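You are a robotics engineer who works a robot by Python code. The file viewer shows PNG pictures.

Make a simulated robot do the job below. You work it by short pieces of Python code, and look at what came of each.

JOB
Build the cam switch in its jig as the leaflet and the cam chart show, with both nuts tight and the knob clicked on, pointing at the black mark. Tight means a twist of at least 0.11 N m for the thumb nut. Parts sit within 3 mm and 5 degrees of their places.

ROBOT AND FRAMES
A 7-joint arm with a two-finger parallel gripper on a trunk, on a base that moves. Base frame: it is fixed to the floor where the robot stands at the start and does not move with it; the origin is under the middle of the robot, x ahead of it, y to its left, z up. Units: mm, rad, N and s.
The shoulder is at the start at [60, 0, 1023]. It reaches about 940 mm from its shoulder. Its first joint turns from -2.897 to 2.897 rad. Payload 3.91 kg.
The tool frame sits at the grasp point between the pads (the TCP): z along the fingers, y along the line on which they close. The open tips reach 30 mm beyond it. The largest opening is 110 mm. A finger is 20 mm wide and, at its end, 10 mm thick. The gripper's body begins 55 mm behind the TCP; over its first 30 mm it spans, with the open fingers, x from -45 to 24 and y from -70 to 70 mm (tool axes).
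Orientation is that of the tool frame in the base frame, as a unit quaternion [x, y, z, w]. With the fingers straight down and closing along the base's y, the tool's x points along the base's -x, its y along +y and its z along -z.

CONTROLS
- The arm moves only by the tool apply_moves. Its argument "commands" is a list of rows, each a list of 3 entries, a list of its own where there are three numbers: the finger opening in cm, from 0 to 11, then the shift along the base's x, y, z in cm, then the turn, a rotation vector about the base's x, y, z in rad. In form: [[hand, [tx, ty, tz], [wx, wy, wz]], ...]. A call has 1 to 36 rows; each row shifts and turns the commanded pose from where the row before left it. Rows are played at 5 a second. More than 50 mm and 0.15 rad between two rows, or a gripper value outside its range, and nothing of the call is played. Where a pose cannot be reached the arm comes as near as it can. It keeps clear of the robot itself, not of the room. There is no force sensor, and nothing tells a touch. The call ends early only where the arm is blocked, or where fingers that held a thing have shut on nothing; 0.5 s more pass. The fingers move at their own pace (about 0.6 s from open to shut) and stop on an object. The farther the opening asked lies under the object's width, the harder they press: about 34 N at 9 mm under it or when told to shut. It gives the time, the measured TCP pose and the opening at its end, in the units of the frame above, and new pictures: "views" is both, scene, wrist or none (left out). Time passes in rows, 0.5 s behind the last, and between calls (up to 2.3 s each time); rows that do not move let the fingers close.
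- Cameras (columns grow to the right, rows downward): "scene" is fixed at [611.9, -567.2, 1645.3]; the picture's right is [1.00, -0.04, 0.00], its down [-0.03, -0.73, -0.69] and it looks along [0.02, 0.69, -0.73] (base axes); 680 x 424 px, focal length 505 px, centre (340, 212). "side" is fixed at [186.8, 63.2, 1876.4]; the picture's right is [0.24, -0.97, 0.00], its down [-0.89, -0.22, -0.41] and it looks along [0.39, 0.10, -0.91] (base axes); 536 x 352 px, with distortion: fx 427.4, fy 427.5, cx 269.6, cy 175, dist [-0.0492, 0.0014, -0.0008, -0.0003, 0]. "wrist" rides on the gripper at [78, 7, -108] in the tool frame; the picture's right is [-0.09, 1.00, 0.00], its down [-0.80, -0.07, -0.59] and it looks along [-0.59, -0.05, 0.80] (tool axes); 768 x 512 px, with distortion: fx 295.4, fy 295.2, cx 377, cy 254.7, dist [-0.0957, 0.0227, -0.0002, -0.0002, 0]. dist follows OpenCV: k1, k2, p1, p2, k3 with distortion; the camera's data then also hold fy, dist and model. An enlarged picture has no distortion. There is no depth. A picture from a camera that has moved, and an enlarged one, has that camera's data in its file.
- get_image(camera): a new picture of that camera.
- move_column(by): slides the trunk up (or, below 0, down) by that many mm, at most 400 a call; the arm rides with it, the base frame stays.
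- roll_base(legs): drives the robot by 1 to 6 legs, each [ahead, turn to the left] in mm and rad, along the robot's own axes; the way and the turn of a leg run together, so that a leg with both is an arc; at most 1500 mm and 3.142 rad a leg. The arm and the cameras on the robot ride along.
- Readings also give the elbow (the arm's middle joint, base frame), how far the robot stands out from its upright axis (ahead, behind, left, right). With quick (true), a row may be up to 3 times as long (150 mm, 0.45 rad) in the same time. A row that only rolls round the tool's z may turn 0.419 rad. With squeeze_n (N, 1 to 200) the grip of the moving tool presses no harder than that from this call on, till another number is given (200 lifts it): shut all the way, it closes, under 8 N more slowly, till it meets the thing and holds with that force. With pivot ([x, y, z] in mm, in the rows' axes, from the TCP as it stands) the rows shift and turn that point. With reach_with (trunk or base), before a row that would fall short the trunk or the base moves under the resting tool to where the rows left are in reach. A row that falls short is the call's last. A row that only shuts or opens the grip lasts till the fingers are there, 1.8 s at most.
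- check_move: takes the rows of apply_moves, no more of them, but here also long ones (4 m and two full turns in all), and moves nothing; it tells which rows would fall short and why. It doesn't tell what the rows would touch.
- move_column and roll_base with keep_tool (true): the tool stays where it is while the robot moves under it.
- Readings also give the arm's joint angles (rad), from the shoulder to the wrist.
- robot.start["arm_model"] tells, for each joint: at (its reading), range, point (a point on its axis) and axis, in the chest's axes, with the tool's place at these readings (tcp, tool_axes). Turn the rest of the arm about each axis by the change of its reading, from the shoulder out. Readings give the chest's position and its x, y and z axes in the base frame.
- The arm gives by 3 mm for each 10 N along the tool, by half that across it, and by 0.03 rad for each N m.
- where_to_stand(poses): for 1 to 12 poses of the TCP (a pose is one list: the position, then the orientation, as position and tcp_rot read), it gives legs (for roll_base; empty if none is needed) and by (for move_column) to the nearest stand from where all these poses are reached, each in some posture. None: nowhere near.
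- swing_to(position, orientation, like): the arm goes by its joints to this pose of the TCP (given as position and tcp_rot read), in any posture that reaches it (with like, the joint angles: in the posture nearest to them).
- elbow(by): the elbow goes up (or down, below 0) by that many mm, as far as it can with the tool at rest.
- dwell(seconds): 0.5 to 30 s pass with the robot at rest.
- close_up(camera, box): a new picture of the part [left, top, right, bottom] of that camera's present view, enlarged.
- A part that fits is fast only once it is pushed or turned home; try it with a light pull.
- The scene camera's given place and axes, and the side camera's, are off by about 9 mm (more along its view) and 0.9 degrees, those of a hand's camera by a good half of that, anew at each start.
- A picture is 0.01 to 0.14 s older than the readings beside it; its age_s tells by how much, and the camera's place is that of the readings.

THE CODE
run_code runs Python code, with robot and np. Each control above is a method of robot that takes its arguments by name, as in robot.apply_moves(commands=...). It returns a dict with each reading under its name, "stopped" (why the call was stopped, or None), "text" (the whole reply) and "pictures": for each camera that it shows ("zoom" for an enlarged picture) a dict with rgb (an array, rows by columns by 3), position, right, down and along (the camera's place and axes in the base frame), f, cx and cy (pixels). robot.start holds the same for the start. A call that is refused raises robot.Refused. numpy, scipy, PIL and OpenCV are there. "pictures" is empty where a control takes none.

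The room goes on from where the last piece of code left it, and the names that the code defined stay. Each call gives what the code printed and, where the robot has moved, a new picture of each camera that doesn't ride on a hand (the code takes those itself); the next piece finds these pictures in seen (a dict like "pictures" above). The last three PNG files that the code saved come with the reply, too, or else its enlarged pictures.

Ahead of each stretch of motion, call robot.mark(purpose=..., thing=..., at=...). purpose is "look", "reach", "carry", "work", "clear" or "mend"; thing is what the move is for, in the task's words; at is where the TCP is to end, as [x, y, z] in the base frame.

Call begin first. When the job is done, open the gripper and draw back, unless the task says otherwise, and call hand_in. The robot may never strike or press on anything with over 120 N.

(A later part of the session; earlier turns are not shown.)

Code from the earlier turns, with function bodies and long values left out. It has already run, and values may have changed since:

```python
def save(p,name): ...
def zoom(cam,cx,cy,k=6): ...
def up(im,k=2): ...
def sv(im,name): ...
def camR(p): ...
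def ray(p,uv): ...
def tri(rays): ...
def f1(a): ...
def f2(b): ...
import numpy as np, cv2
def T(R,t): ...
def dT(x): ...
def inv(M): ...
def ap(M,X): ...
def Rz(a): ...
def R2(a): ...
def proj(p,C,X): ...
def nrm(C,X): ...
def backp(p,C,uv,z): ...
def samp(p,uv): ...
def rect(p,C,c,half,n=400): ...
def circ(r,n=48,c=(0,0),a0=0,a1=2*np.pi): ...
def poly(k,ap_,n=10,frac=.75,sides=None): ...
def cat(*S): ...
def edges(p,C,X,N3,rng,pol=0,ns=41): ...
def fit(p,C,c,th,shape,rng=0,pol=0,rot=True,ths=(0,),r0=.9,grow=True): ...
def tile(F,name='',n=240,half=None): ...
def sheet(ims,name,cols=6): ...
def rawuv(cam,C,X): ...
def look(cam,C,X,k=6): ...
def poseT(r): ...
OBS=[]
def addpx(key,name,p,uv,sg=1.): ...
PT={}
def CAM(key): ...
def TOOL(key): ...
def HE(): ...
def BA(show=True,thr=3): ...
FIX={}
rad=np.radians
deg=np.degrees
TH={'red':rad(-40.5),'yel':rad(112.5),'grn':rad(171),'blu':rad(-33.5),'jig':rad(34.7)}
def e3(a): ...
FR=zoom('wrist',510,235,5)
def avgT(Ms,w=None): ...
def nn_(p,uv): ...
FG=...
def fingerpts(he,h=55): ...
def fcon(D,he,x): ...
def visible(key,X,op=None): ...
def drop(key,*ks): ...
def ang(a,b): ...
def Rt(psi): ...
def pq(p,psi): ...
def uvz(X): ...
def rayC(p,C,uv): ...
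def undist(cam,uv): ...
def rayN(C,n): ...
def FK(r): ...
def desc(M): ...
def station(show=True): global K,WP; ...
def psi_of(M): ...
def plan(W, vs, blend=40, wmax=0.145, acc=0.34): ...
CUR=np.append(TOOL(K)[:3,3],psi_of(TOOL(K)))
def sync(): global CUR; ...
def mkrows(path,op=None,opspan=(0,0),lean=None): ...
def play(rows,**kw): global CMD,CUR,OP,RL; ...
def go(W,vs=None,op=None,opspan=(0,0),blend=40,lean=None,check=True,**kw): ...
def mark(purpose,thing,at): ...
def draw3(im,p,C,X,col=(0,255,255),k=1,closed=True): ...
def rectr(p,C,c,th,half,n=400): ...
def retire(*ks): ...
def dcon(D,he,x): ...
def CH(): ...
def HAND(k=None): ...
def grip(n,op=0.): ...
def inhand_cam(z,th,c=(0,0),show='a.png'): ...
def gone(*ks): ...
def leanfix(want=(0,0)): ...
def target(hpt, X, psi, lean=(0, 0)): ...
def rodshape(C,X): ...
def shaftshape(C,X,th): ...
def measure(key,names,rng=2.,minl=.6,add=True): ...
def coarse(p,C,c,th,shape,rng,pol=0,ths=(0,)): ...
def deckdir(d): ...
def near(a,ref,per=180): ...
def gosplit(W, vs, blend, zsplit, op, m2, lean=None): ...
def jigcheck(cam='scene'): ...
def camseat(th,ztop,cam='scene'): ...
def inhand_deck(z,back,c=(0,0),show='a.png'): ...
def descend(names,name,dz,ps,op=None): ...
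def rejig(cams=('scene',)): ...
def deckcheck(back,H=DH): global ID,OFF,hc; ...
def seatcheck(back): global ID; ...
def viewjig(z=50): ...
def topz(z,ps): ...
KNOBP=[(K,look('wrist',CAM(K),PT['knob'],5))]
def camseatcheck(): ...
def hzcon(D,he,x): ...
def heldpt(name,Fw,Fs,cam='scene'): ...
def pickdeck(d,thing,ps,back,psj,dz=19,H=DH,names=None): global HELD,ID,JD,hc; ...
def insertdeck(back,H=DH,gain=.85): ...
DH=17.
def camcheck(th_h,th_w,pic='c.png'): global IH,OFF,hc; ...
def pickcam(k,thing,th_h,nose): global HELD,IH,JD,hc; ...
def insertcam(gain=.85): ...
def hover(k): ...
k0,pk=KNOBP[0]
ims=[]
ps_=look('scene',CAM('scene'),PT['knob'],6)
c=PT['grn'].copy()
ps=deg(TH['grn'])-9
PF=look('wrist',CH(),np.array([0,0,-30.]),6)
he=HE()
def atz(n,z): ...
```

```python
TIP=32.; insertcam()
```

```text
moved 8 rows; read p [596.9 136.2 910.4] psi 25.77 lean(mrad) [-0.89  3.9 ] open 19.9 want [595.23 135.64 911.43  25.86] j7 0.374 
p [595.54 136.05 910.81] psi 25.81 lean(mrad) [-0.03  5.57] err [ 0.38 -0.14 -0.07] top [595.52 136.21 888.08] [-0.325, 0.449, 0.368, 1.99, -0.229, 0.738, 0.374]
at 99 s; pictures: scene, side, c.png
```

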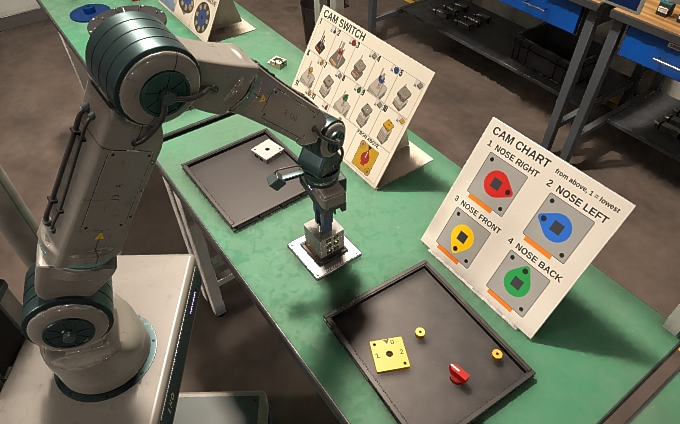

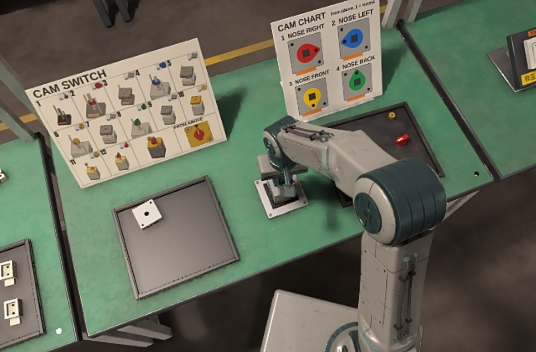

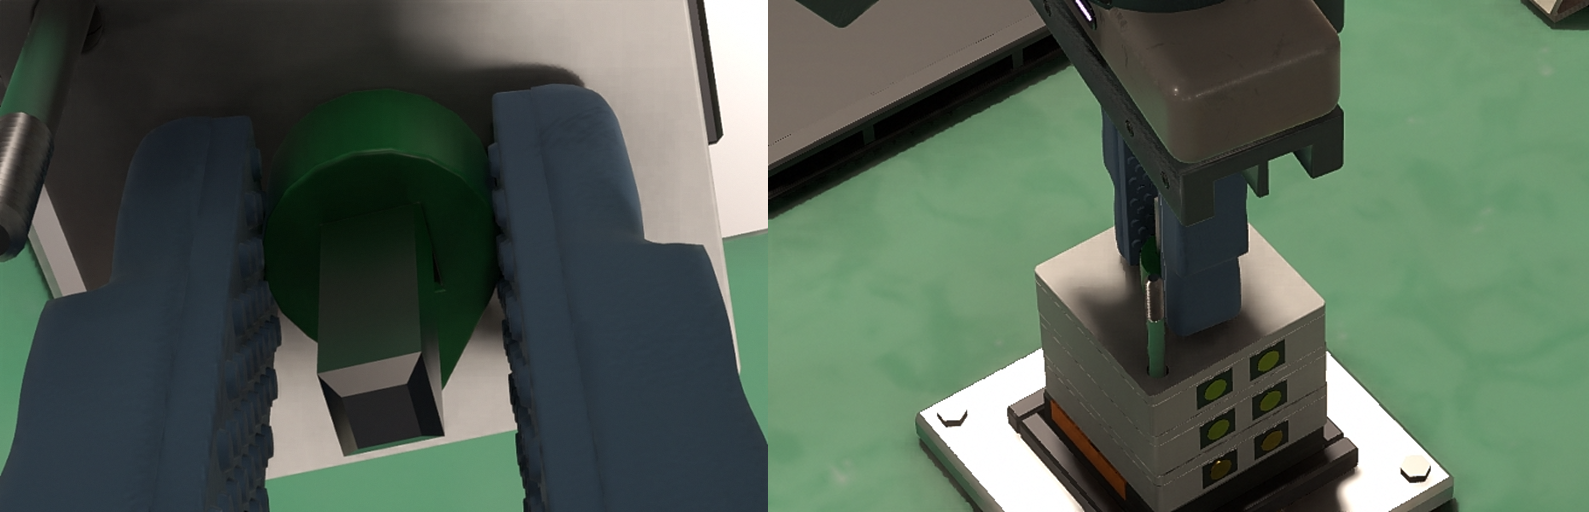

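```python
sync(); mark('clear','green cam',[CUR[0],CUR[1],965]); play([[2.9,[0,0,0],[0,0,0]]]); HELD=None
c=PT['d1'].copy(); ps=near(deckdir('d1')-90,45); print(ps)
gosplit([[CUR[0],CUR[1],995,CUR[3]],[c[0],c[1],955,ps],[c[0],c[1],c[2]+45,ps]],[30,45,30],[(35,60),(90,70)],955,7.6,('reach','fourth deck',c+[0,0,19]))
pp=hover('d1')
```

```text
moved 1 rows; read p [594.6 133.9 911.2] psi 25.77 lean(mrad) [1.06 4.34] open 28.9 want [595.54 136.05 910.81  25.81] j7 0.372 
45.51999999999998
moved 15 rows; read p [451.3 462.6 862.6] psi 45.90 lean(mrad) [-1.06 -2.62] open 75.6 want [451.   462.75 862.96  45.52] j7 0.661 
BA n 275 med 0.34 bad []
he [-1.12  2.   -0.24  7.21 -3.85  8.17] sd [0.09 0.17 0.19 0.48 0.48 0.42] cam in tool [  76.63    5.76 -109.38]
st 34 [-0.26  0.11  0.32 -0.2  -0.97 -0.55]
st 35 [ 0.22  0.47  0.15 -0.78 -0.07 -1.24]
st 36 [ 0.14 -0.01  0.   -0.13  0.22  0.69]
p [451.44 462.83 862.34] psi 45.83 lean(mrad) [-0.56 -1.72] [ -0.28   0.3  -44.38] [-0.965, 0.941, 0.447, 1.267, -0.421, 1.026, 0.661]
jig scene {'shaft': ([0.01, -0.03], 0.94), 'rodB': ([-0.01, -0.04], 0.82), 'rodF': ([-0.1, -0.07], 0.62)}
jig side {'shaft': ([0.02, 0.04], 0.96), 'rodB': ([0.26, 0.12], 0.68), 'rodF': ([0.09, 0.08], 0.71)}
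at 103 s; pictures: scene, side, a.png, b.png, c.png
```

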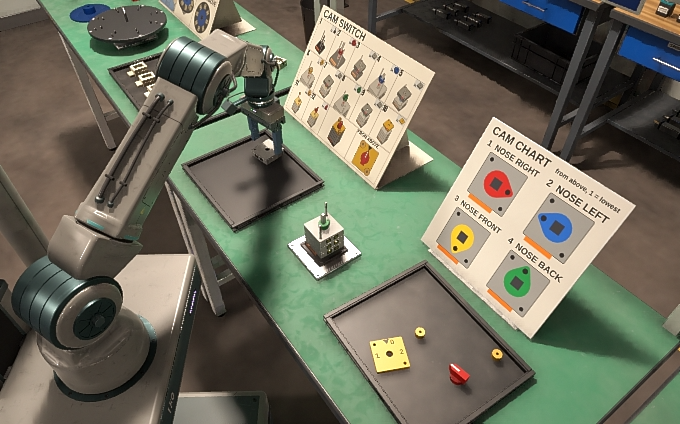

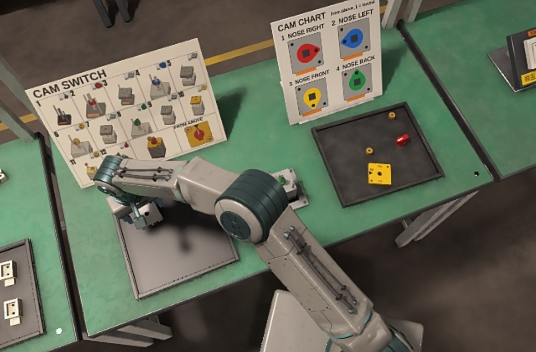

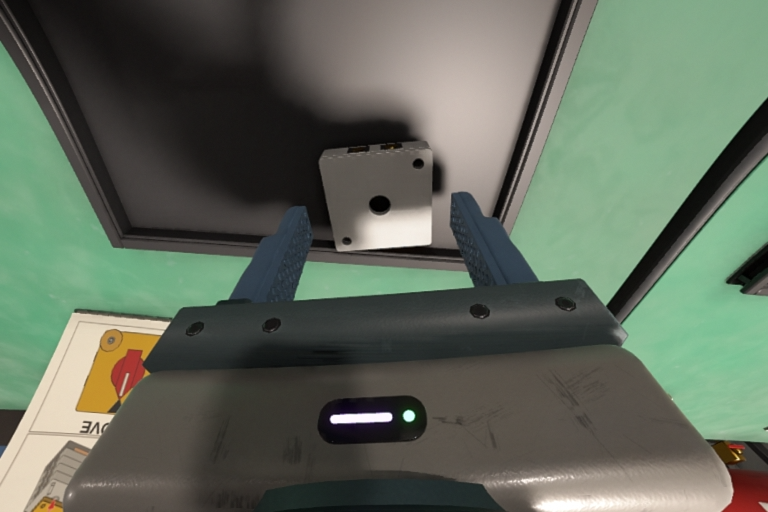

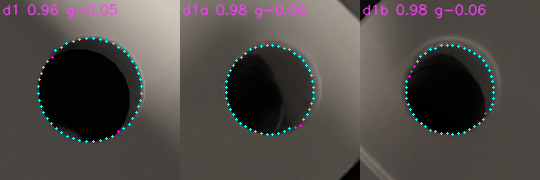

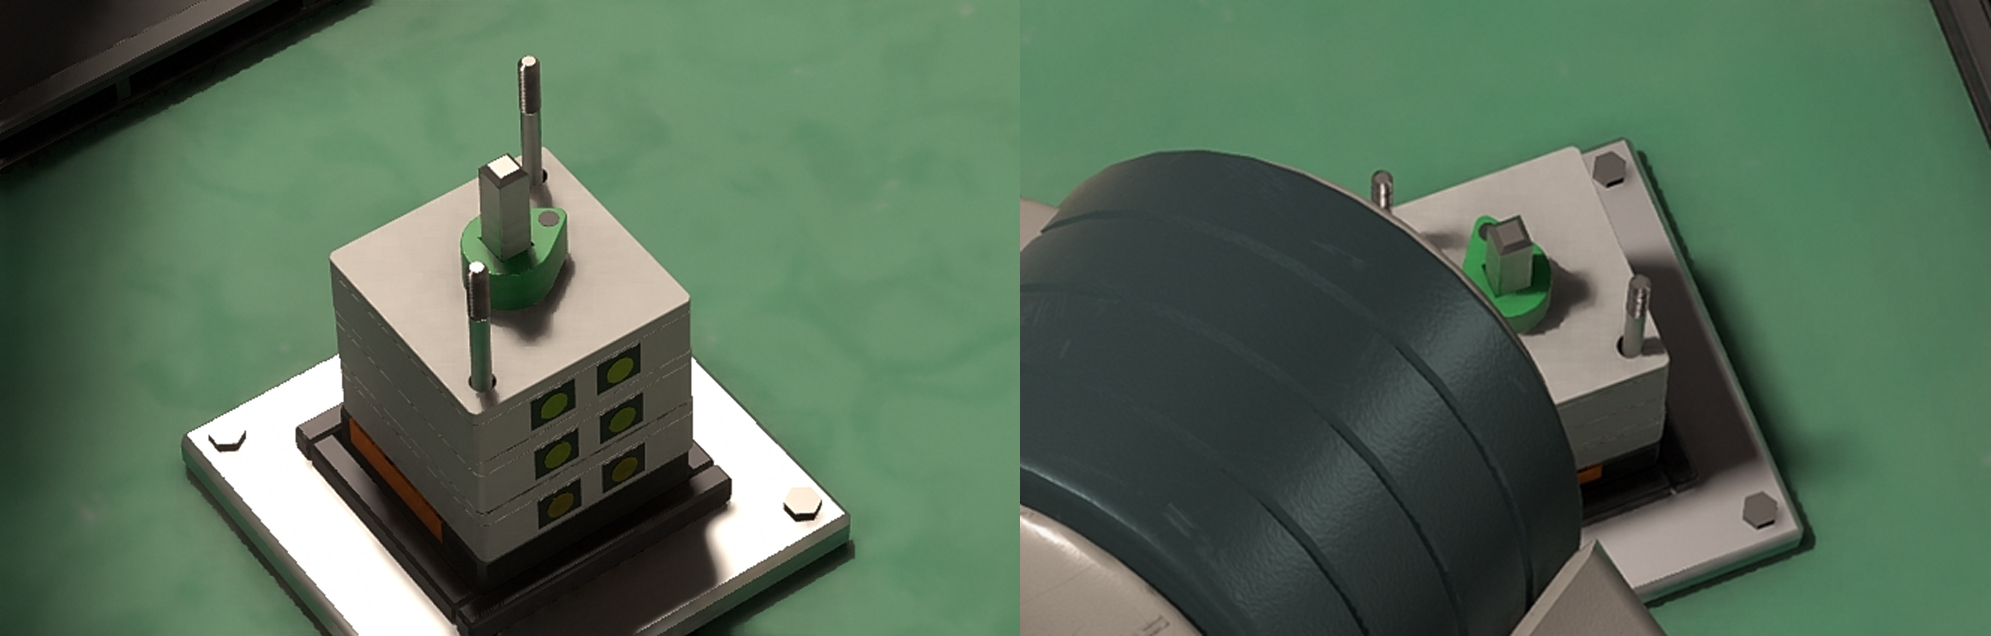

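```python
rejig(); pickdeck('d1','fourth deck',near(deckdir('d1')-90,45),90,124,dz=20,H=DH)
```

```text
jig moved {'shaft': [0.0, -0.03, 0.0], 'rodB': [-0.01, -0.04, -0.0], 'rodF': [0.0, 0.0, 0.0]} dir 34.44
moved 5 rows; read p [450.7 462.8 839.5] psi 45.28 lean(mrad) [-1.85 -0.77] open 75.6 want [451.01 462.77 837.96  45.53] j7 0.675 
BA n 280 med 0.34 bad []
he [-1.1   1.98 -0.24  7.13 -3.94  8.18] sd [0.08 0.17 0.19 0.48 0.47 0.41] cam in tool [  76.65    5.77 -109.37]
st 35 [ 0.21  0.47  0.16 -0.76 -0.07 -1.24]
st 36 [ 0.11 -0.05  0.08 -0.17  0.26  0.76]
st 37 [ 0.14  0.34 -0.57  0.33 -0.39 -0.21]
p [450.96 463.15 839.5 ] psi 45.31 lean(mrad) [-0.56 -0.41] [ -0.21  -0.34 -21.59]
moved 1 rows; read p [450.5 460.7 837.9] psi 45.54 lean(mrad) [0.3  4.46] open 59.4 want [451.01 462.77 837.96  45.53] j7 0.675 
in hand [  0.56  -0.08 -21.59] mid [ 0.57 -0.1 ] back 90.15 L 63.93 -> z -20.99 [0.92, 0.94, 0.93] outline [ 0.51 -0.16] 90.20 g 0.13 inl 0.82
in hand [  0.4   -0.07 -21.32] mid [ 0.4  -0.09] back 90.15 L 63.82 -> z -20.96 [0.97, 0.92, 0.96] outline [ 0.37 -0.14] 90.20 g 0.07 inl 0.84
moved 16 rows; read p [594.2 134.  956.8] psi 124.31 lean(mrad) [-5.31  2.8 ] open 59.4 want [595.34 135.32 956.83 124.28] j7 -1.14 
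in hand [  0.51  -0.13 -21.32] mid [ 0.63 -0.32] back 90.26 L 64.05 -> z -20.49 [0.69, 0.93, 0.86] outline [ 0.54 -0.11] 90.22 g -0.13 inl 0.70
scene a vs pred [0.03 0.5 ]
scene b vs pred [0.13 0.23]
BA n 285 med 0.34 bad []
he [-1.1   1.95 -0.18  7.13 -3.93  8.21] sd [0.08 0.16 0.18 0.48 0.47 0.41] cam in tool [  76.64    5.77 -109.3 ]
st 36 [ 0.11 -0.06  0.08 -0.16  0.26  0.75]
st 37 [ 0.14  0.33 -0.57  0.34 -0.39 -0.22]
st 38 [-0.3   0.08 -0.17 -0.95 -0.27  0.51]
held a [-22.29  22.39 -21.19]
held b [ 23.18 -22.65 -21.29]
OFF [-0.7  -0.63  4.73  0.1 ] p [594.8  134.51 957.03] psi 124.26 lean(mrad) [-6.29  2.45] err [ 0.22 -0.49  1.04] [0.07, 0.487, 0.874, 1.948, -0.461, 0.922, -1.14]
at 110 s; pictures: scene, side, a.png, b.png, c.png
```

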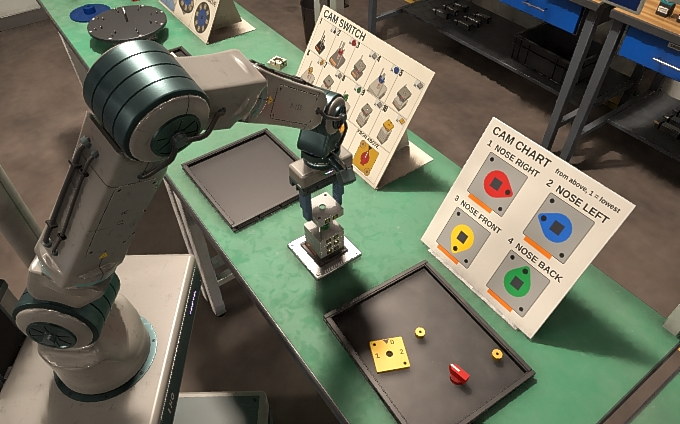

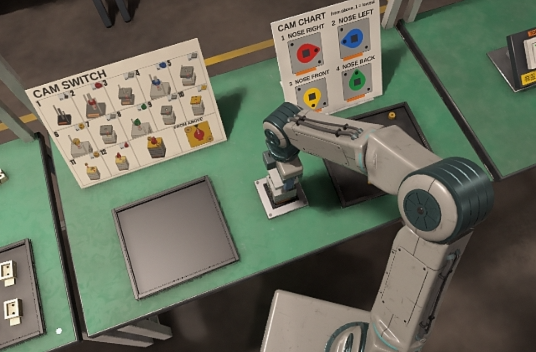

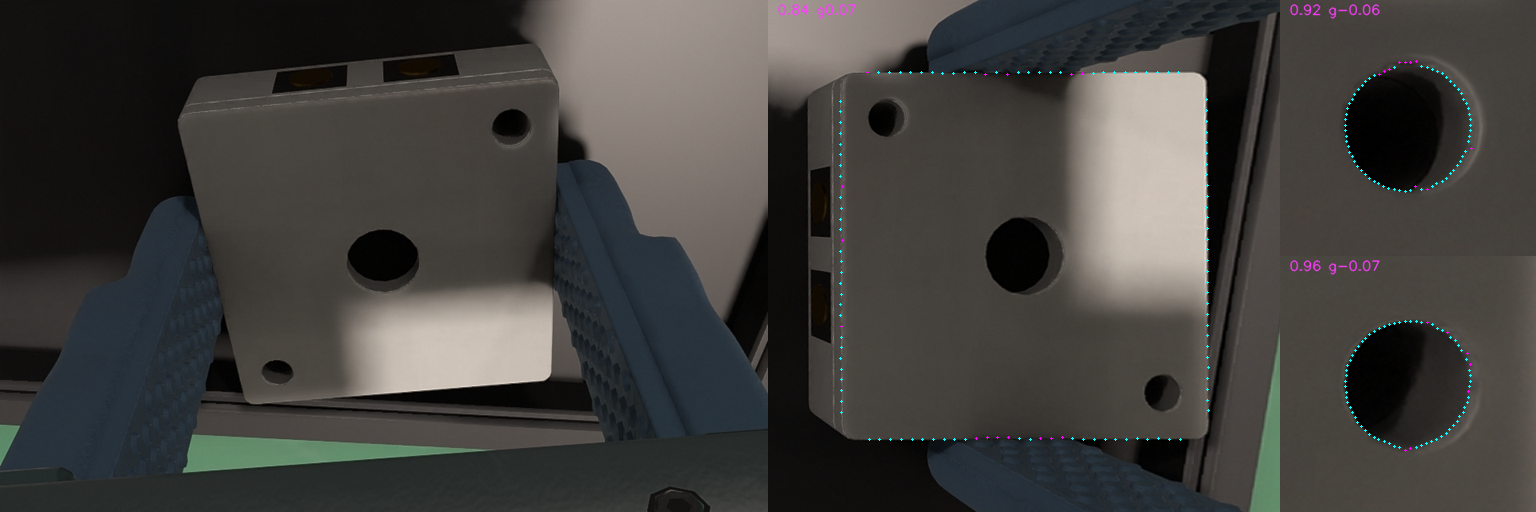

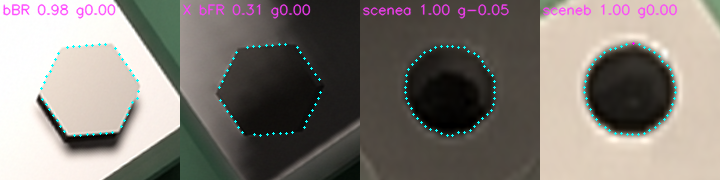

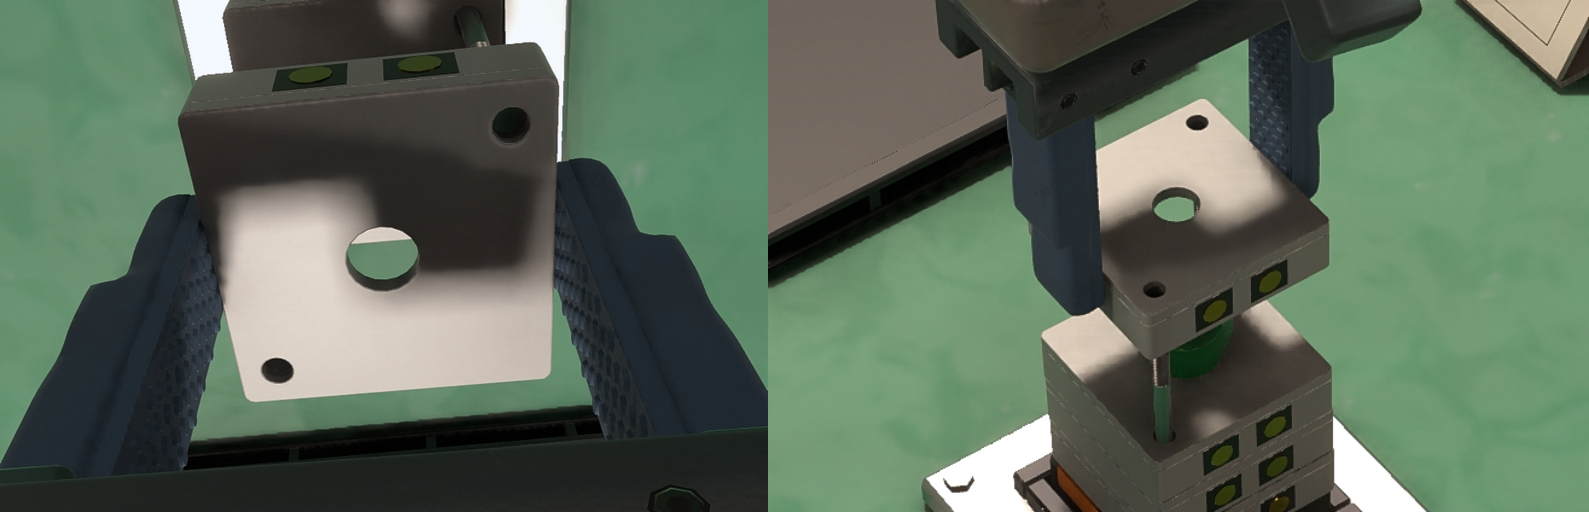

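```python
ZT=876.2; insertdeck(90,H=DH)
```

```text
moved 5 rows; read p [596.4 133.7 947.6] psi 124.31 lean(mrad) [-5.31  2.8 ] open 59.4 want [595.39 135.04 947.3  124.17] j7 -1.126 
in hand [  0.48  -0.13 -21.32] mid [ 0.57 -0.27] back 90.26 L 63.94 -> z -20.71 [0.78, 0.94, 0.85] outline [ 0.49 -0.09] 90.17 g -0.15 inl 0.64
scene a vs pred [0.01 0.12]
scene b vs pred [ 0.16 -0.1 ]
BA n 291 med 0.34 bad []
he [-1.1   1.93 -0.14  7.1  -3.94  8.23] sd [0.08 0.16 0.18 0.47 0.46 0.41] cam in tool [  76.63    5.77 -109.26]
st 37 [ 0.15  0.32 -0.56  0.34 -0.39 -0.23]
st 38 [-0.28  0.09 -0.16 -0.91 -0.22  0.51]
st 39 [-0.39 -0.06 -0.21 -0.35 -0.66  0.19]
held a [-22.24  22.37 -21.28]
held b [ 23.1  -22.62 -21.28]
OFF [-0.04 -0.19 -5.03  0.11] p [595.45 134.96 947.25] psi 124.27 lean(mrad) [-6.75  2.86] err [ 0.28 -0.57  0.98] [0.056, 0.504, 0.859, 1.957, -0.478, 0.902, -1.126]
moved 6 rows; read p [596.3 133.9 913.7] psi 124.31 lean(mrad) [ 0. -0.] open 59.4 want [595.48 135.07 914.52 124.21] j7 -1.075 
in hand [  0.5   -0.14 -21.32] mid [ 0.5  -0.26] back 90.22 L 63.97 -> z -20.65 [0.56, 0.49, 0.75] outline [ 0.35 -0.11] 90.29 g -0.09 inl 0.75
p [595.31 134.61 913.98] psi 124.27 lean(mrad) [-0.09  1.65] err [ 0.11 -1.04  0.45] top [595.14 135.01 892.66]
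at 112 s; pictures: scene, side, b.png, c.png
```

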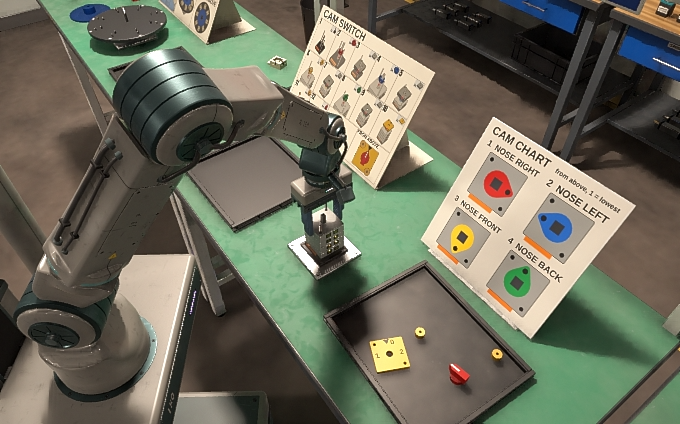

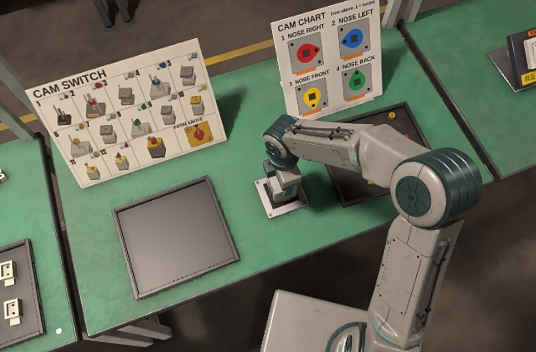

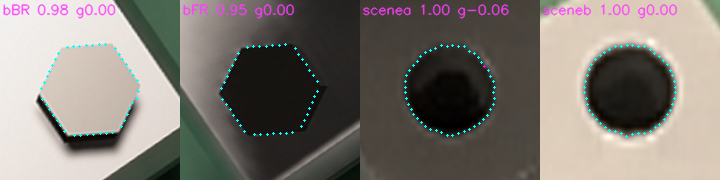

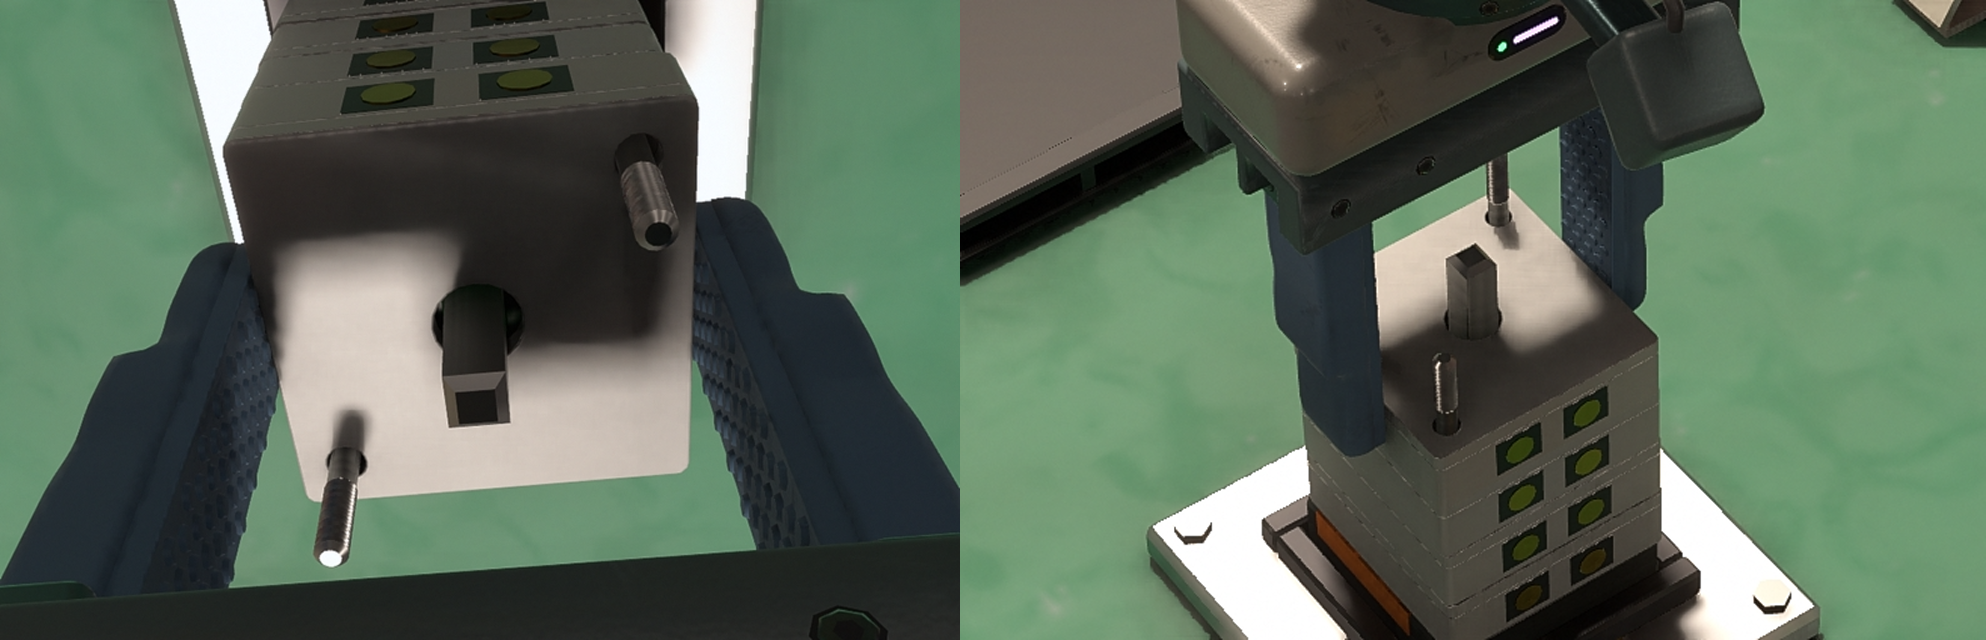

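```python
ZT=893.0
sync(); mark('clear','fourth deck',[CUR[0],CUR[1],965]); play([[7.2,[0,0,0],[0,0,0]]]); HELD=None
c=PT['plate'].copy(); ps=deckdir('plate'); print(ps)
gosplit([[CUR[0],CUR[1],995,CUR[3]],[c[0],c[1],960,ps],[c[0],c[1],c[2]+48,ps]],[30,45,30],[(35,60),(80,60)],965,7.2,('reach','face plate',c+[0,0,26]))
pp=hover('plate')
```

```text
moved 1 rows; read p [596.4 134.1 913.4] psi 124.31 lean(mrad) [-1.77  0.93] open 71.5 want [595.31 134.61 913.98 124.27] j7 -1.075 
98.9
moved 14 rows; read p [ 708.7 -114.   858.1] psi 98.92 lean(mrad) [-5.86  2.38] open 71.5 want [ 710.26 -114.48  856.83   98.9 ] j7 -1.244 
BA n 296 med 0.35 bad []
he [-1.11  1.96 -0.13  7.09 -3.93  8.27] sd [0.08 0.16 0.18 0.47 0.45 0.4 ] cam in tool [  76.6     5.77 -109.26]
st 39 [-0.35 -0.04 -0.21 -0.37 -0.57  0.21]
st 40 [-0.95 -0.17 -0.11  0.32 -1.32 -0.47]
st 41 [-0.07 -0.46  0.31  0.12  0.2   0.13]
p [ 709.43 -114.12  856.93] psi 98.84 lean(mrad) [-4.51  2.94] [ -0.67  -0.91 -48.04] [0.426, 0.67, 0.597, 1.908, -0.543, 0.735, -1.244]
jig scene {'shaft': ([1.13, 1.25], 0.45), 'rodB': ([-1.34, -0.02], 0.49), 'rodF': ([-0.81, -0.25], 0.35)}
jig side {'shaft': ([0.04, 0.04], 0.97), 'rodB': ([0.28, 0.12], 0.78), 'rodF': ([0.11, 0.0], 0.65)}
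at 116 s; pictures: scene, side, a.png, b.png, c.png
```

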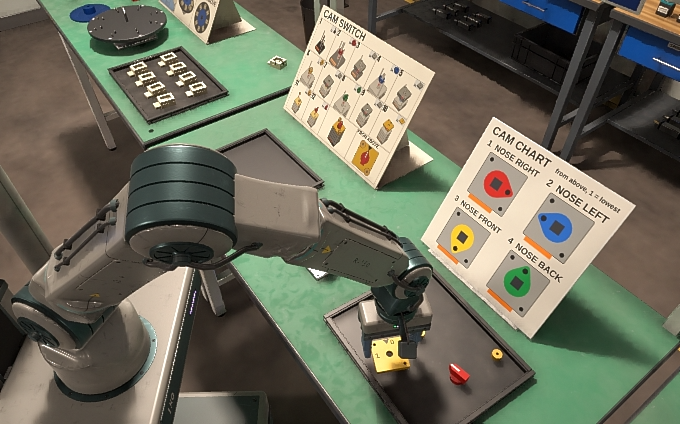

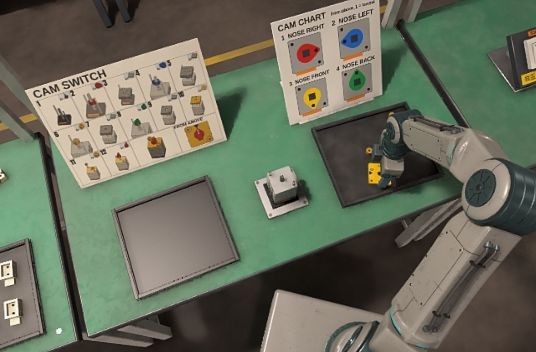

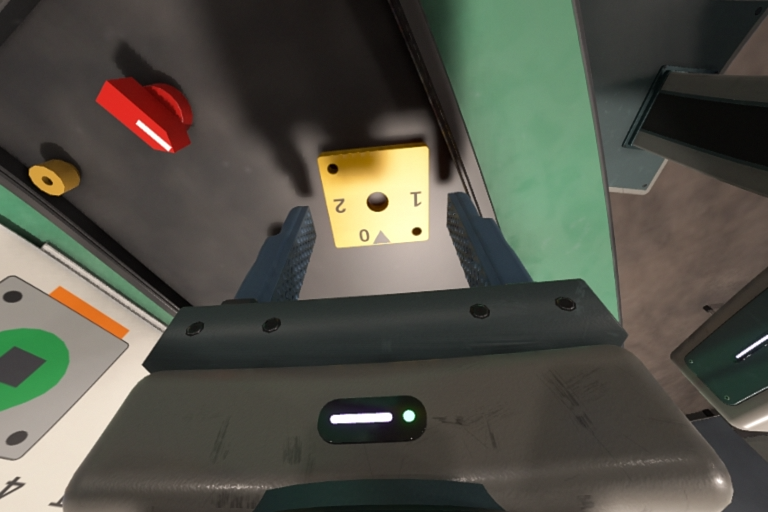

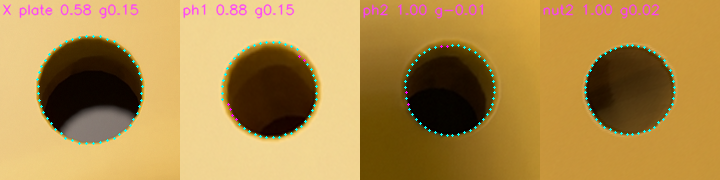

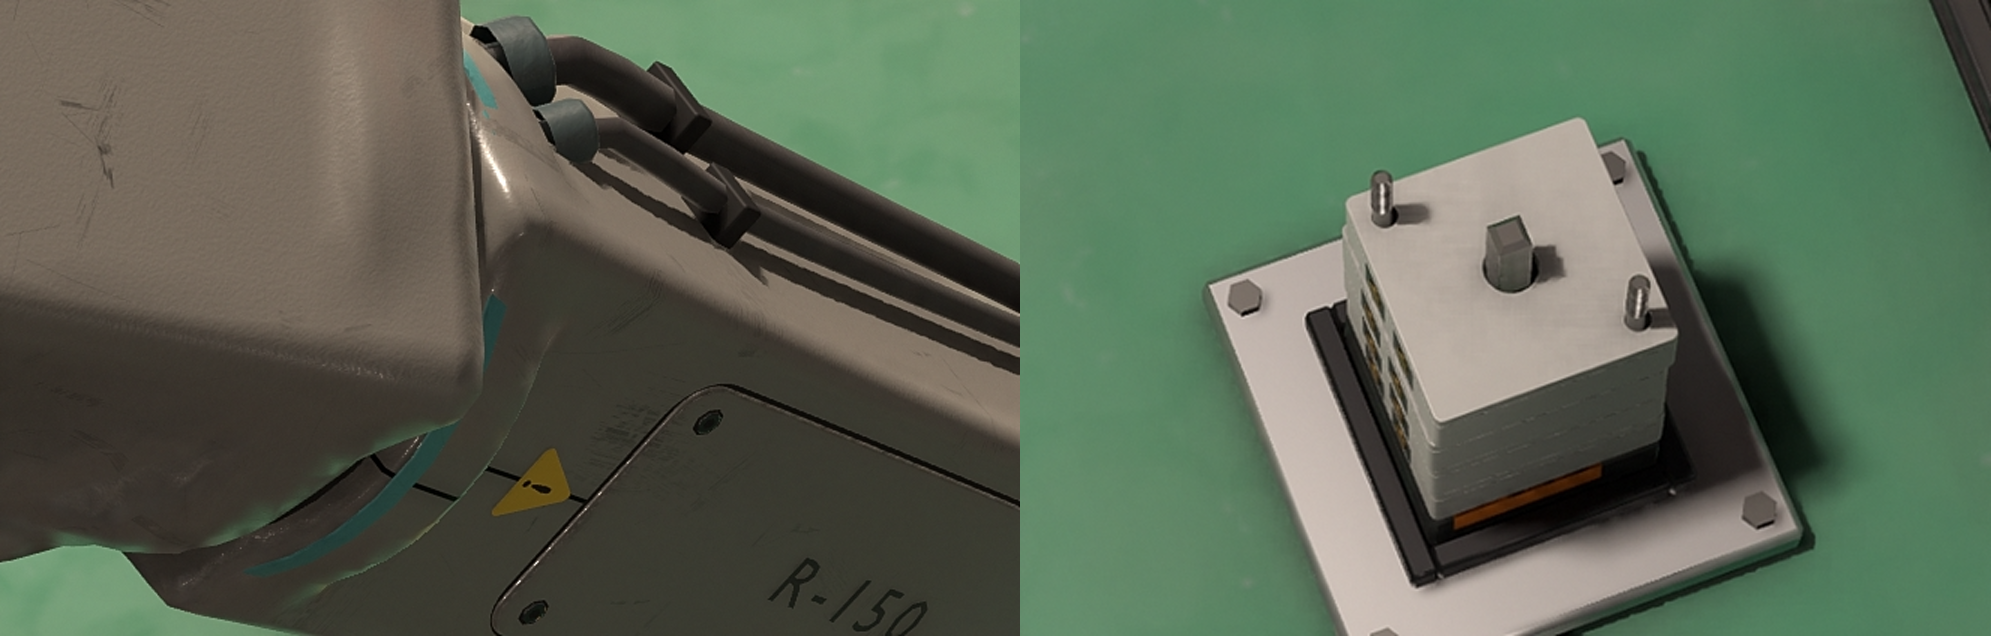

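```python
KNOBP.append((K,look('wrist',CAM(K),PT['knob']-[0,0,8],5)))
p=look('wrist',CAM(K),PT['plate'],2.2); X=PT['plate'].copy(); X[2]=813
im=rectr(p,CAM(K),X,rad(98.9),70,700); im=np.ascontiguousarray((255*(im/255)**.6).astype(np.uint8))
for s in (1,-1):
    q=np.array([[10,36*s],[10,46*s],[-10,46*s],[-10,36*s]]); cv2.polylines(im,[np.round((q*[1,-1]+70)*5).astype(np.int32)],True,(0,255,255),1)
sv(im,'a.png'); sv(np.hstack([KNOBP[1][1]['rgb'],KNOBP[2][1]['rgb']]),'b.png')
P_,N_=poly(4,30,20,.8,sides=[2]); Pw=np.c_[P_@R2(rad(98.9)).T,np.zeros(20)]; Nw=np.c_[N_@R2(rad(98.9)).T,np.zeros(20)]
ps_=look('scene',CAM('scene'),PT['plate'],6); sv(up(ps_['rgb'],1.5),'c.png')
for h in (7,7.5,8,8.5): o,w=edges(ps_,CAM('scene'),PT['plate']-[0,0,h]+Pw,Nw,1.5); print(h,np.median(o))
```

```text
7 0.3952156580545516
7.5 0.15851550103100592
8 -0.06812167901421641
8.5 -0.2911840437761341
at 116 s; pictures: a.png, b.png, c.png
```

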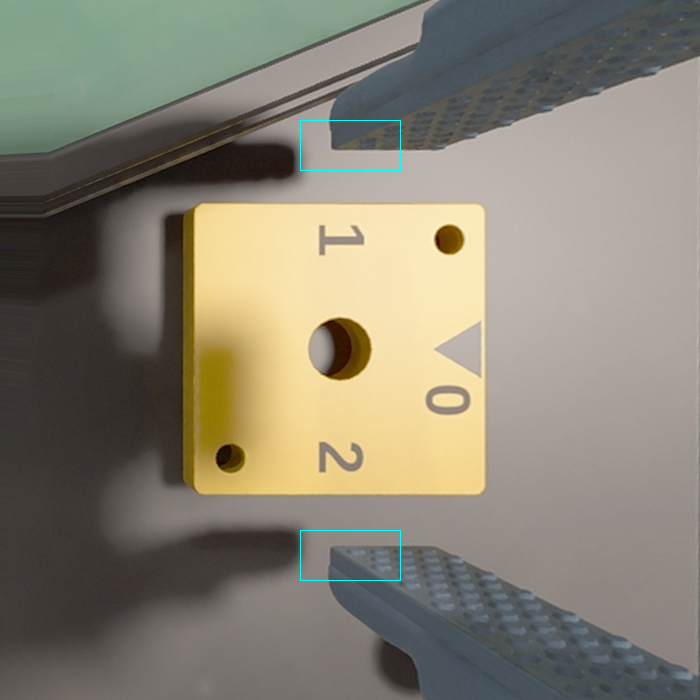

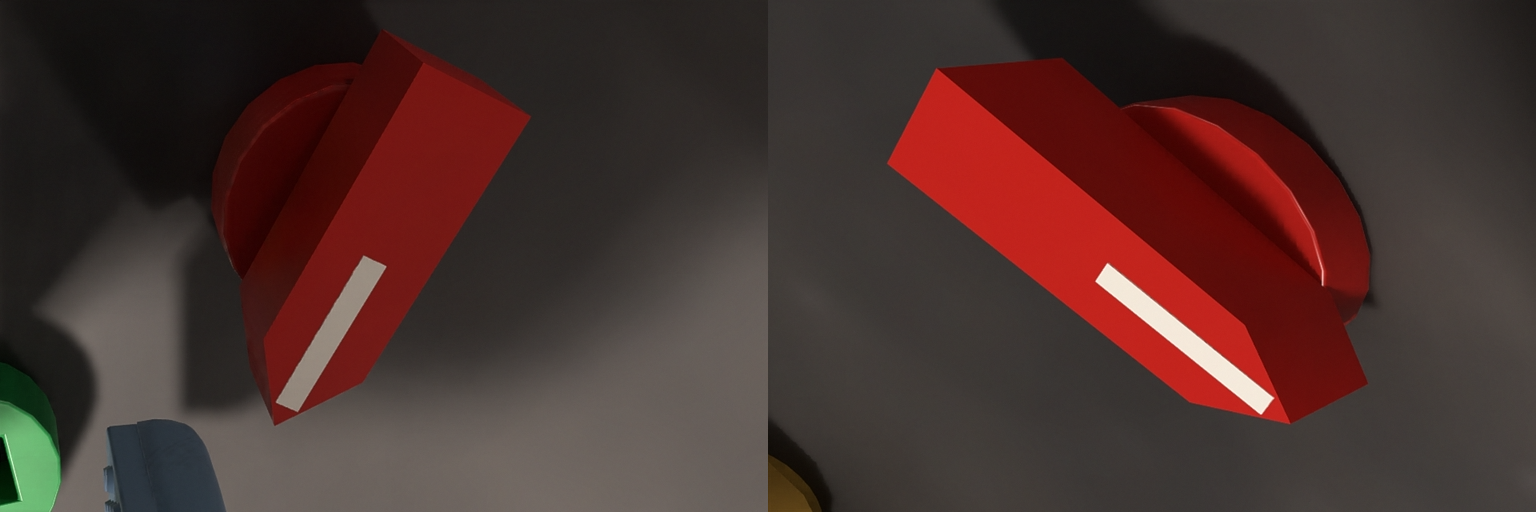

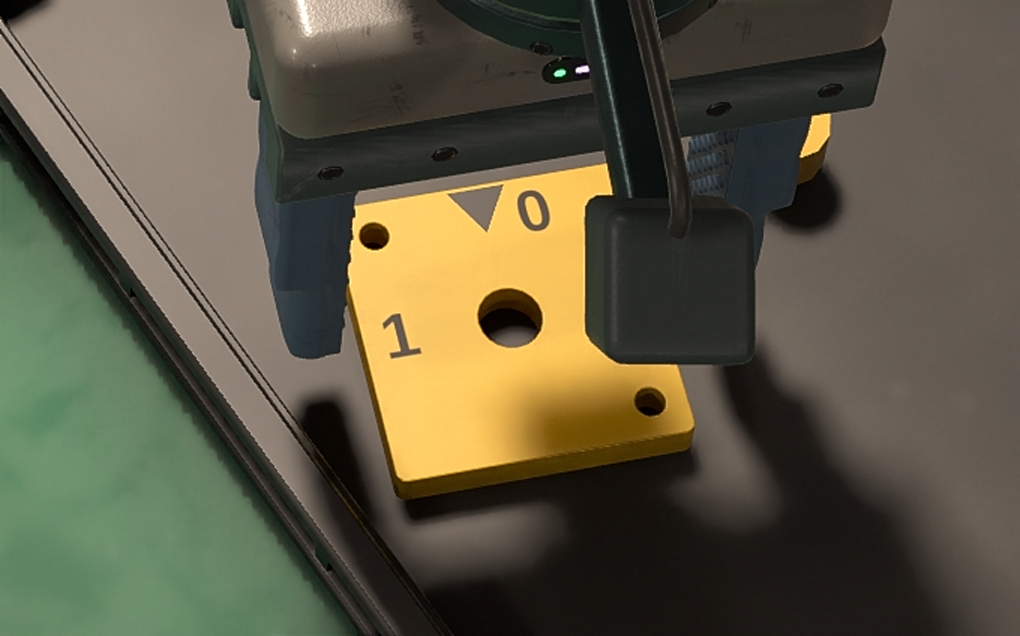

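```python
PH=8.; sync(); ps=deckdir('plate'); c=PT['plate']+2.0*e3(rad(ps))
go([[c[0],c[1],c[2]+39,ps],[c[0],c[1],c[2]+26,ps]],[6,7],blend=2,lean=leanfix(),op=6.6)
station(False); ims=measure(K,['plate','ph1','ph2','nut1','nut2'],2); BA(); h=ap(inv(HAND()),PT['plate']); print(desc(TOOL(K)),h)
assert abs(h[1])<2 and -28<h[2]<-24.5 and sum(o[0]==K and o[1] in('plate','ph1','ph2') for o in OBS)>0
grip(25); gone('plate','ph1','ph2'); ID=inhand_deck(h[2],0)
```

```text
moved 6 rows; read p [ 711.  -112.9  836.1] psi 98.76 lean(mrad) [ 6.07 -5.21] open 65.9 want [ 709.91 -112.52  834.89   98.86] j7 -1.206 
BA n 300 med 0.34 bad []
he [-1.1   1.96 -0.12  7.12 -3.93  8.22] sd [0.08 0.16 0.18 0.47 0.45 0.39] cam in tool [  76.6     5.77 -109.26]
st 40 [-0.95 -0.17 -0.12  0.33 -1.31 -0.47]
st 41 [-0.05 -0.48  0.29  0.14  0.15  0.07]
st 42 [-0.11  0.12  0.41  0.04  0.17 -0.14]
p [ 711.12 -112.59  834.72] psi 98.84 lean(mrad) [ 4.66 -5.66] [ -1.57   1.28 -25.81]
moved 1 rows; read p [ 710.9 -112.9  836. ] psi 98.92 lean(mrad) [ 0.44 -5.64] open 58.9 want [ 709.91 -112.52  834.89   98.86] j7 -1.206 
in hand [ -1.29  -0.05 -25.81] mid [-1.13 -0.02] back -0.17 L 63.96 -> z -25.14 [0.76, 0.9, 1.0] outline [-1.42 -0.01] 0.10 g 0.07 inl 0.70
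at 119 s; pictures: scene, side, a.png
```

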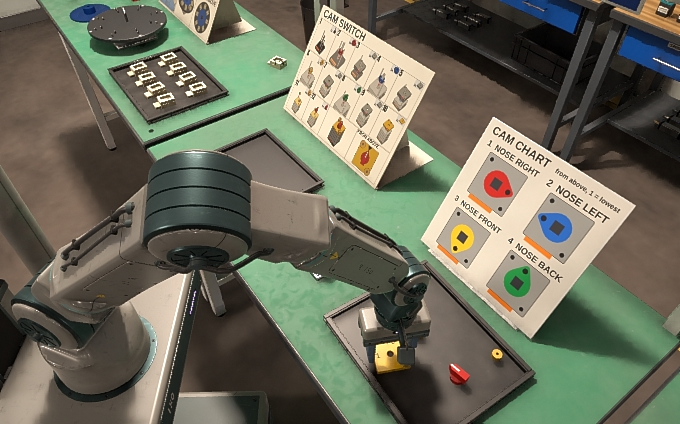

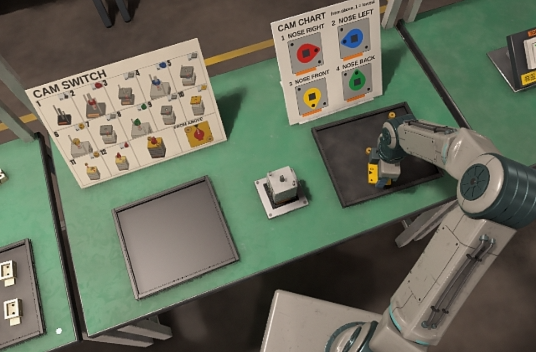

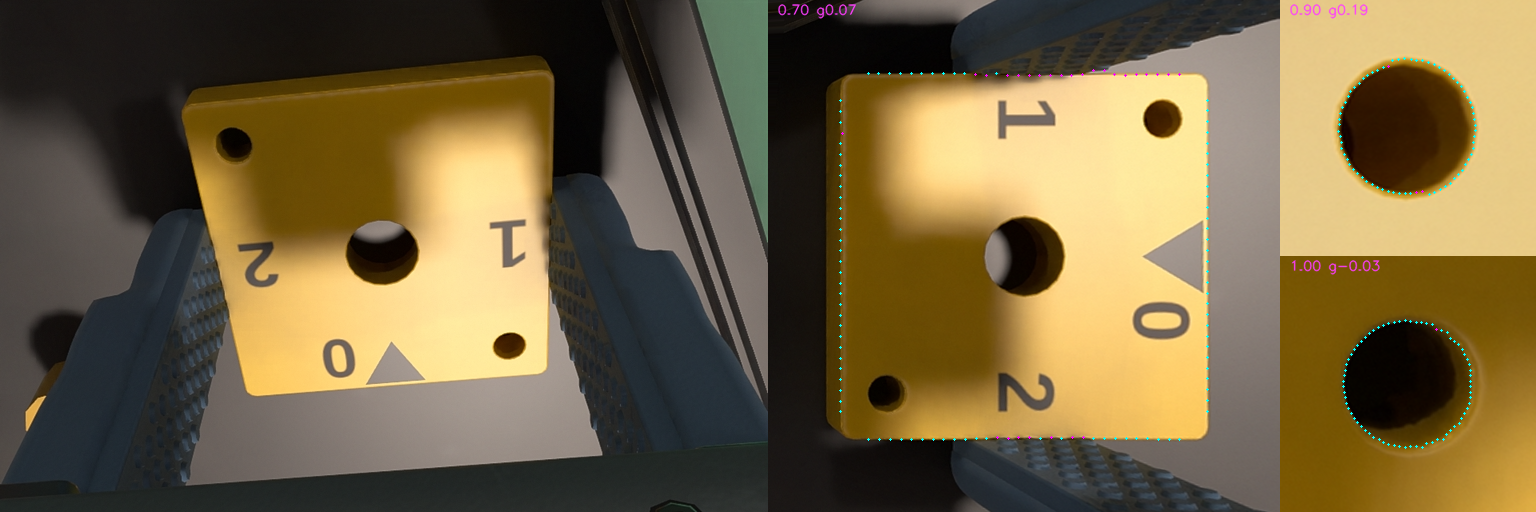

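```python
hc=np.array([-1.5,-.08,-25.6]); HELD=(30,hc[2],hc[2]-PH); sync(); JD=ang('rodF','rodB')[0]-45; ps=JD; s=(PT['rodB']+PT['rodF'])/2
t=target(hc,s+[0,0,PH+4.5],ps); mark('carry','face plate',[t[0],t[1],ZT+PH-hc[2]])
go([[CUR[0],CUR[1],CUR[2]+22,CUR[3]],[CUR[0],CUR[1],t[2]+30,CUR[3]+.2*(ps-CUR[3])],t+[0,0,30,0],t],[22,38,45,10],blend=[6,(70,80),(60,20)],lean=leanfix())
deckcheck(0,PH)
```

```text
moved 15 rows; read p [596.  136.5 951.9] psi 34.80 lean(mrad) [-5.73 -1.79] open 58.9 want [596.38 136.57 952.07  34.41] j7 0.269 
in hand [ -1.48  -0.05 -25.6 ] mid [-1.52 -0.03] back -0.14 L 63.73 -> z -25.42 [0.81, 0.88, 0.96] outline [-1.42 -0.08] 0.03 g -0.03 inl 0.74
side c vs pred [ 0.21 -0.17]
scene b vs pred [-0.06 -0.05]
BA n 305 med 0.34 bad []
he [-1.11  1.94 -0.11  7.08 -3.93  8.25] sd [0.08 0.14 0.16 0.46 0.44 0.39] cam in tool [  76.6     5.77 -109.24]
st 41 [-0.05 -0.48  0.29  0.16  0.16  0.06]
st 42 [-0.11  0.12  0.41  0.06  0.18 -0.15]
st 43 [-0.03 -0.17 -0.14 -0.53 -0.28  0.5 ]
held c [ -1.52  -0.05 -25.59]
held b [-24.1  -22.51 -25.59]
OFF [-0.07  0.38  4.59  0.21] p [596.46 136.92 952.15] psi 34.76 lean(mrad) [-5.53  0.14] err [ 0.57 -0.4   0.46] [-0.162, 0.415, 0.572, 1.946, -0.286, 0.866, 0.269]
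at 122 s; pictures: scene, side, b.png, c.png
```

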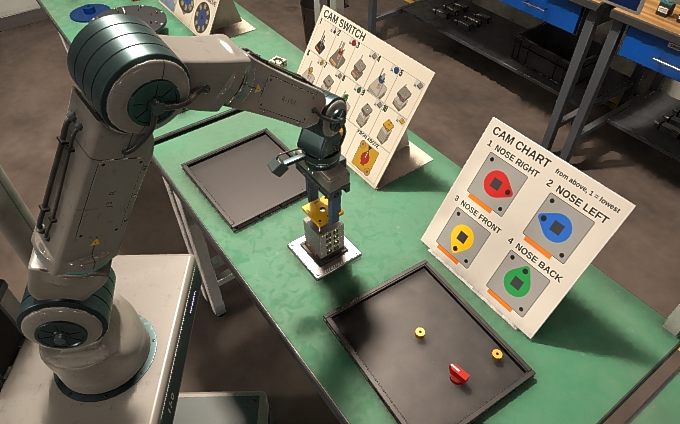

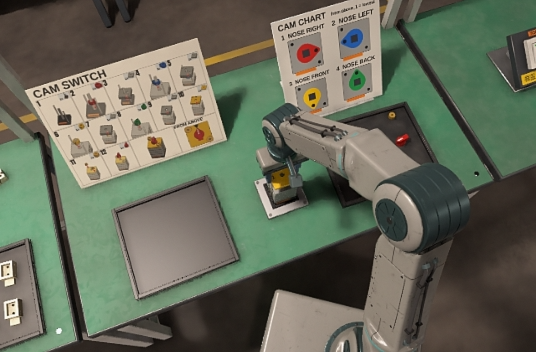

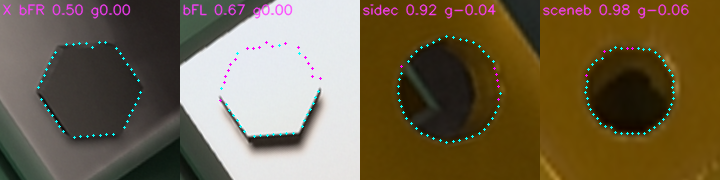

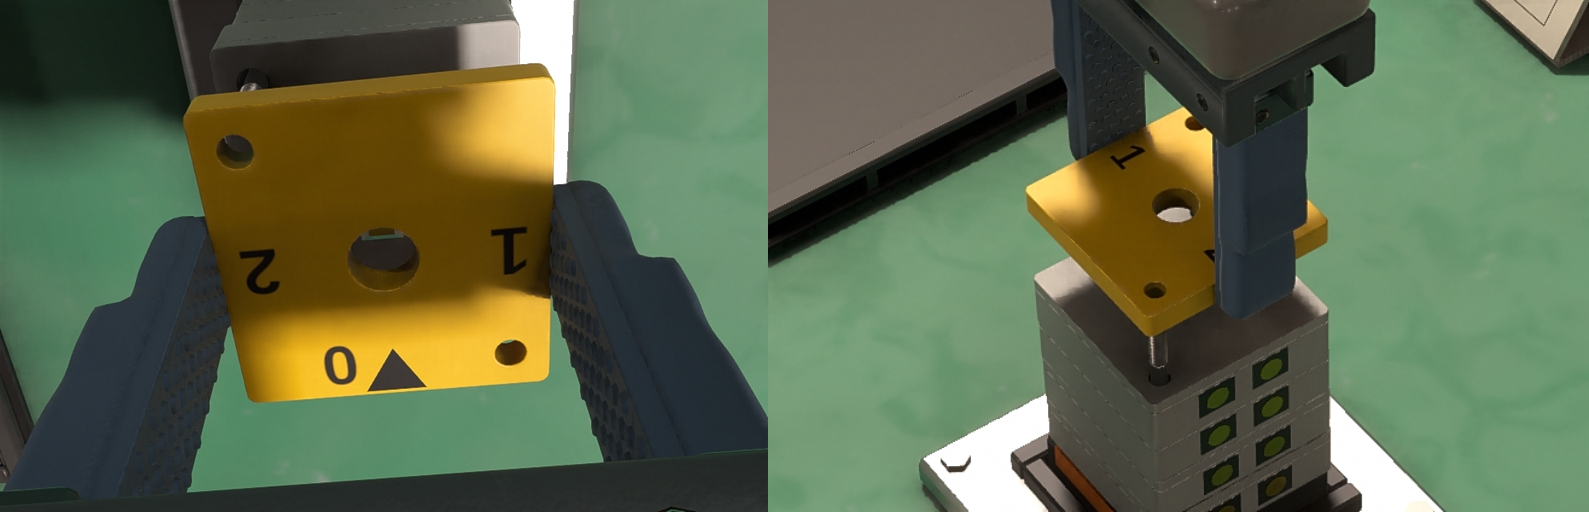

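```python
insertdeck(0,H=PH)
```

```text
moved 5 rows; read p [596.2 135.4 942.9] psi 34.30 lean(mrad) [-4.41  0.73] open 58.9 want [596.51 136.6  942.55  34.58] j7 0.284 
in hand [ -1.5   -0.06 -25.6 ] mid [-1.54 -0.05] back -0.14 L 63.72 -> z -25.43 [0.97, 0.93, 0.93] outline [-1.43 -0.07] 0.02 g -0.03 inl 0.72
scene c vs pred [ 0.08 -0.3 ]
side c vs pred [-0.09  0.04]
scene b vs pred [ 0.24 -0.47]
BA n 312 med 0.34 bad []
he [-1.11  2.   -0.17  7.08 -3.88  8.27] sd [0.08 0.12 0.15 0.45 0.43 0.39] cam in tool [  76.6     5.76 -109.32]
st 42 [-0.1   0.13  0.4   0.1   0.19 -0.16]
st 43 [ 0.01 -0.18 -0.18 -0.45 -0.32  0.55]
st 44 [-0.34  0.    0.38 -0.31 -0.73  0.5 ]
held c [ -1.47  -0.05 -25.64]
held b [-23.95 -22.6  -25.81]
OFF [-0.2  -0.77 -5.09 -0.25] p [596.31 135.75 942.52] psi 34.31 lean(mrad) [-4.3  1.3] err [ 0.36 -1.25  0.42] [-0.169, 0.429, 0.562, 1.957, -0.297, 0.841, 0.284]
moved 5 rows; read p [595.4 136.4 927.2] psi 34.30 lean(mrad) [-4.41  0.73] open 58.9 want [596.42 136.21 926.6   34.46] j7 0.304 
in hand [ -1.33  -0.17 -25.6 ] mid [-1.45 -0.1 ] back -0.02 L 63.76 -> z -25.35 [0.65, 0.69, 0.67] outline [-1.36 -0.08] 0.04 g -0.02 inl 0.68
p [595.98 136.48 926.96] psi 34.29 lean(mrad) [-4.73  1.03] err [-0.08 -0.98  0.78] top [594.66 135.6  901.36]
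at 125 s; pictures: scene, side, b.png, c.png
```

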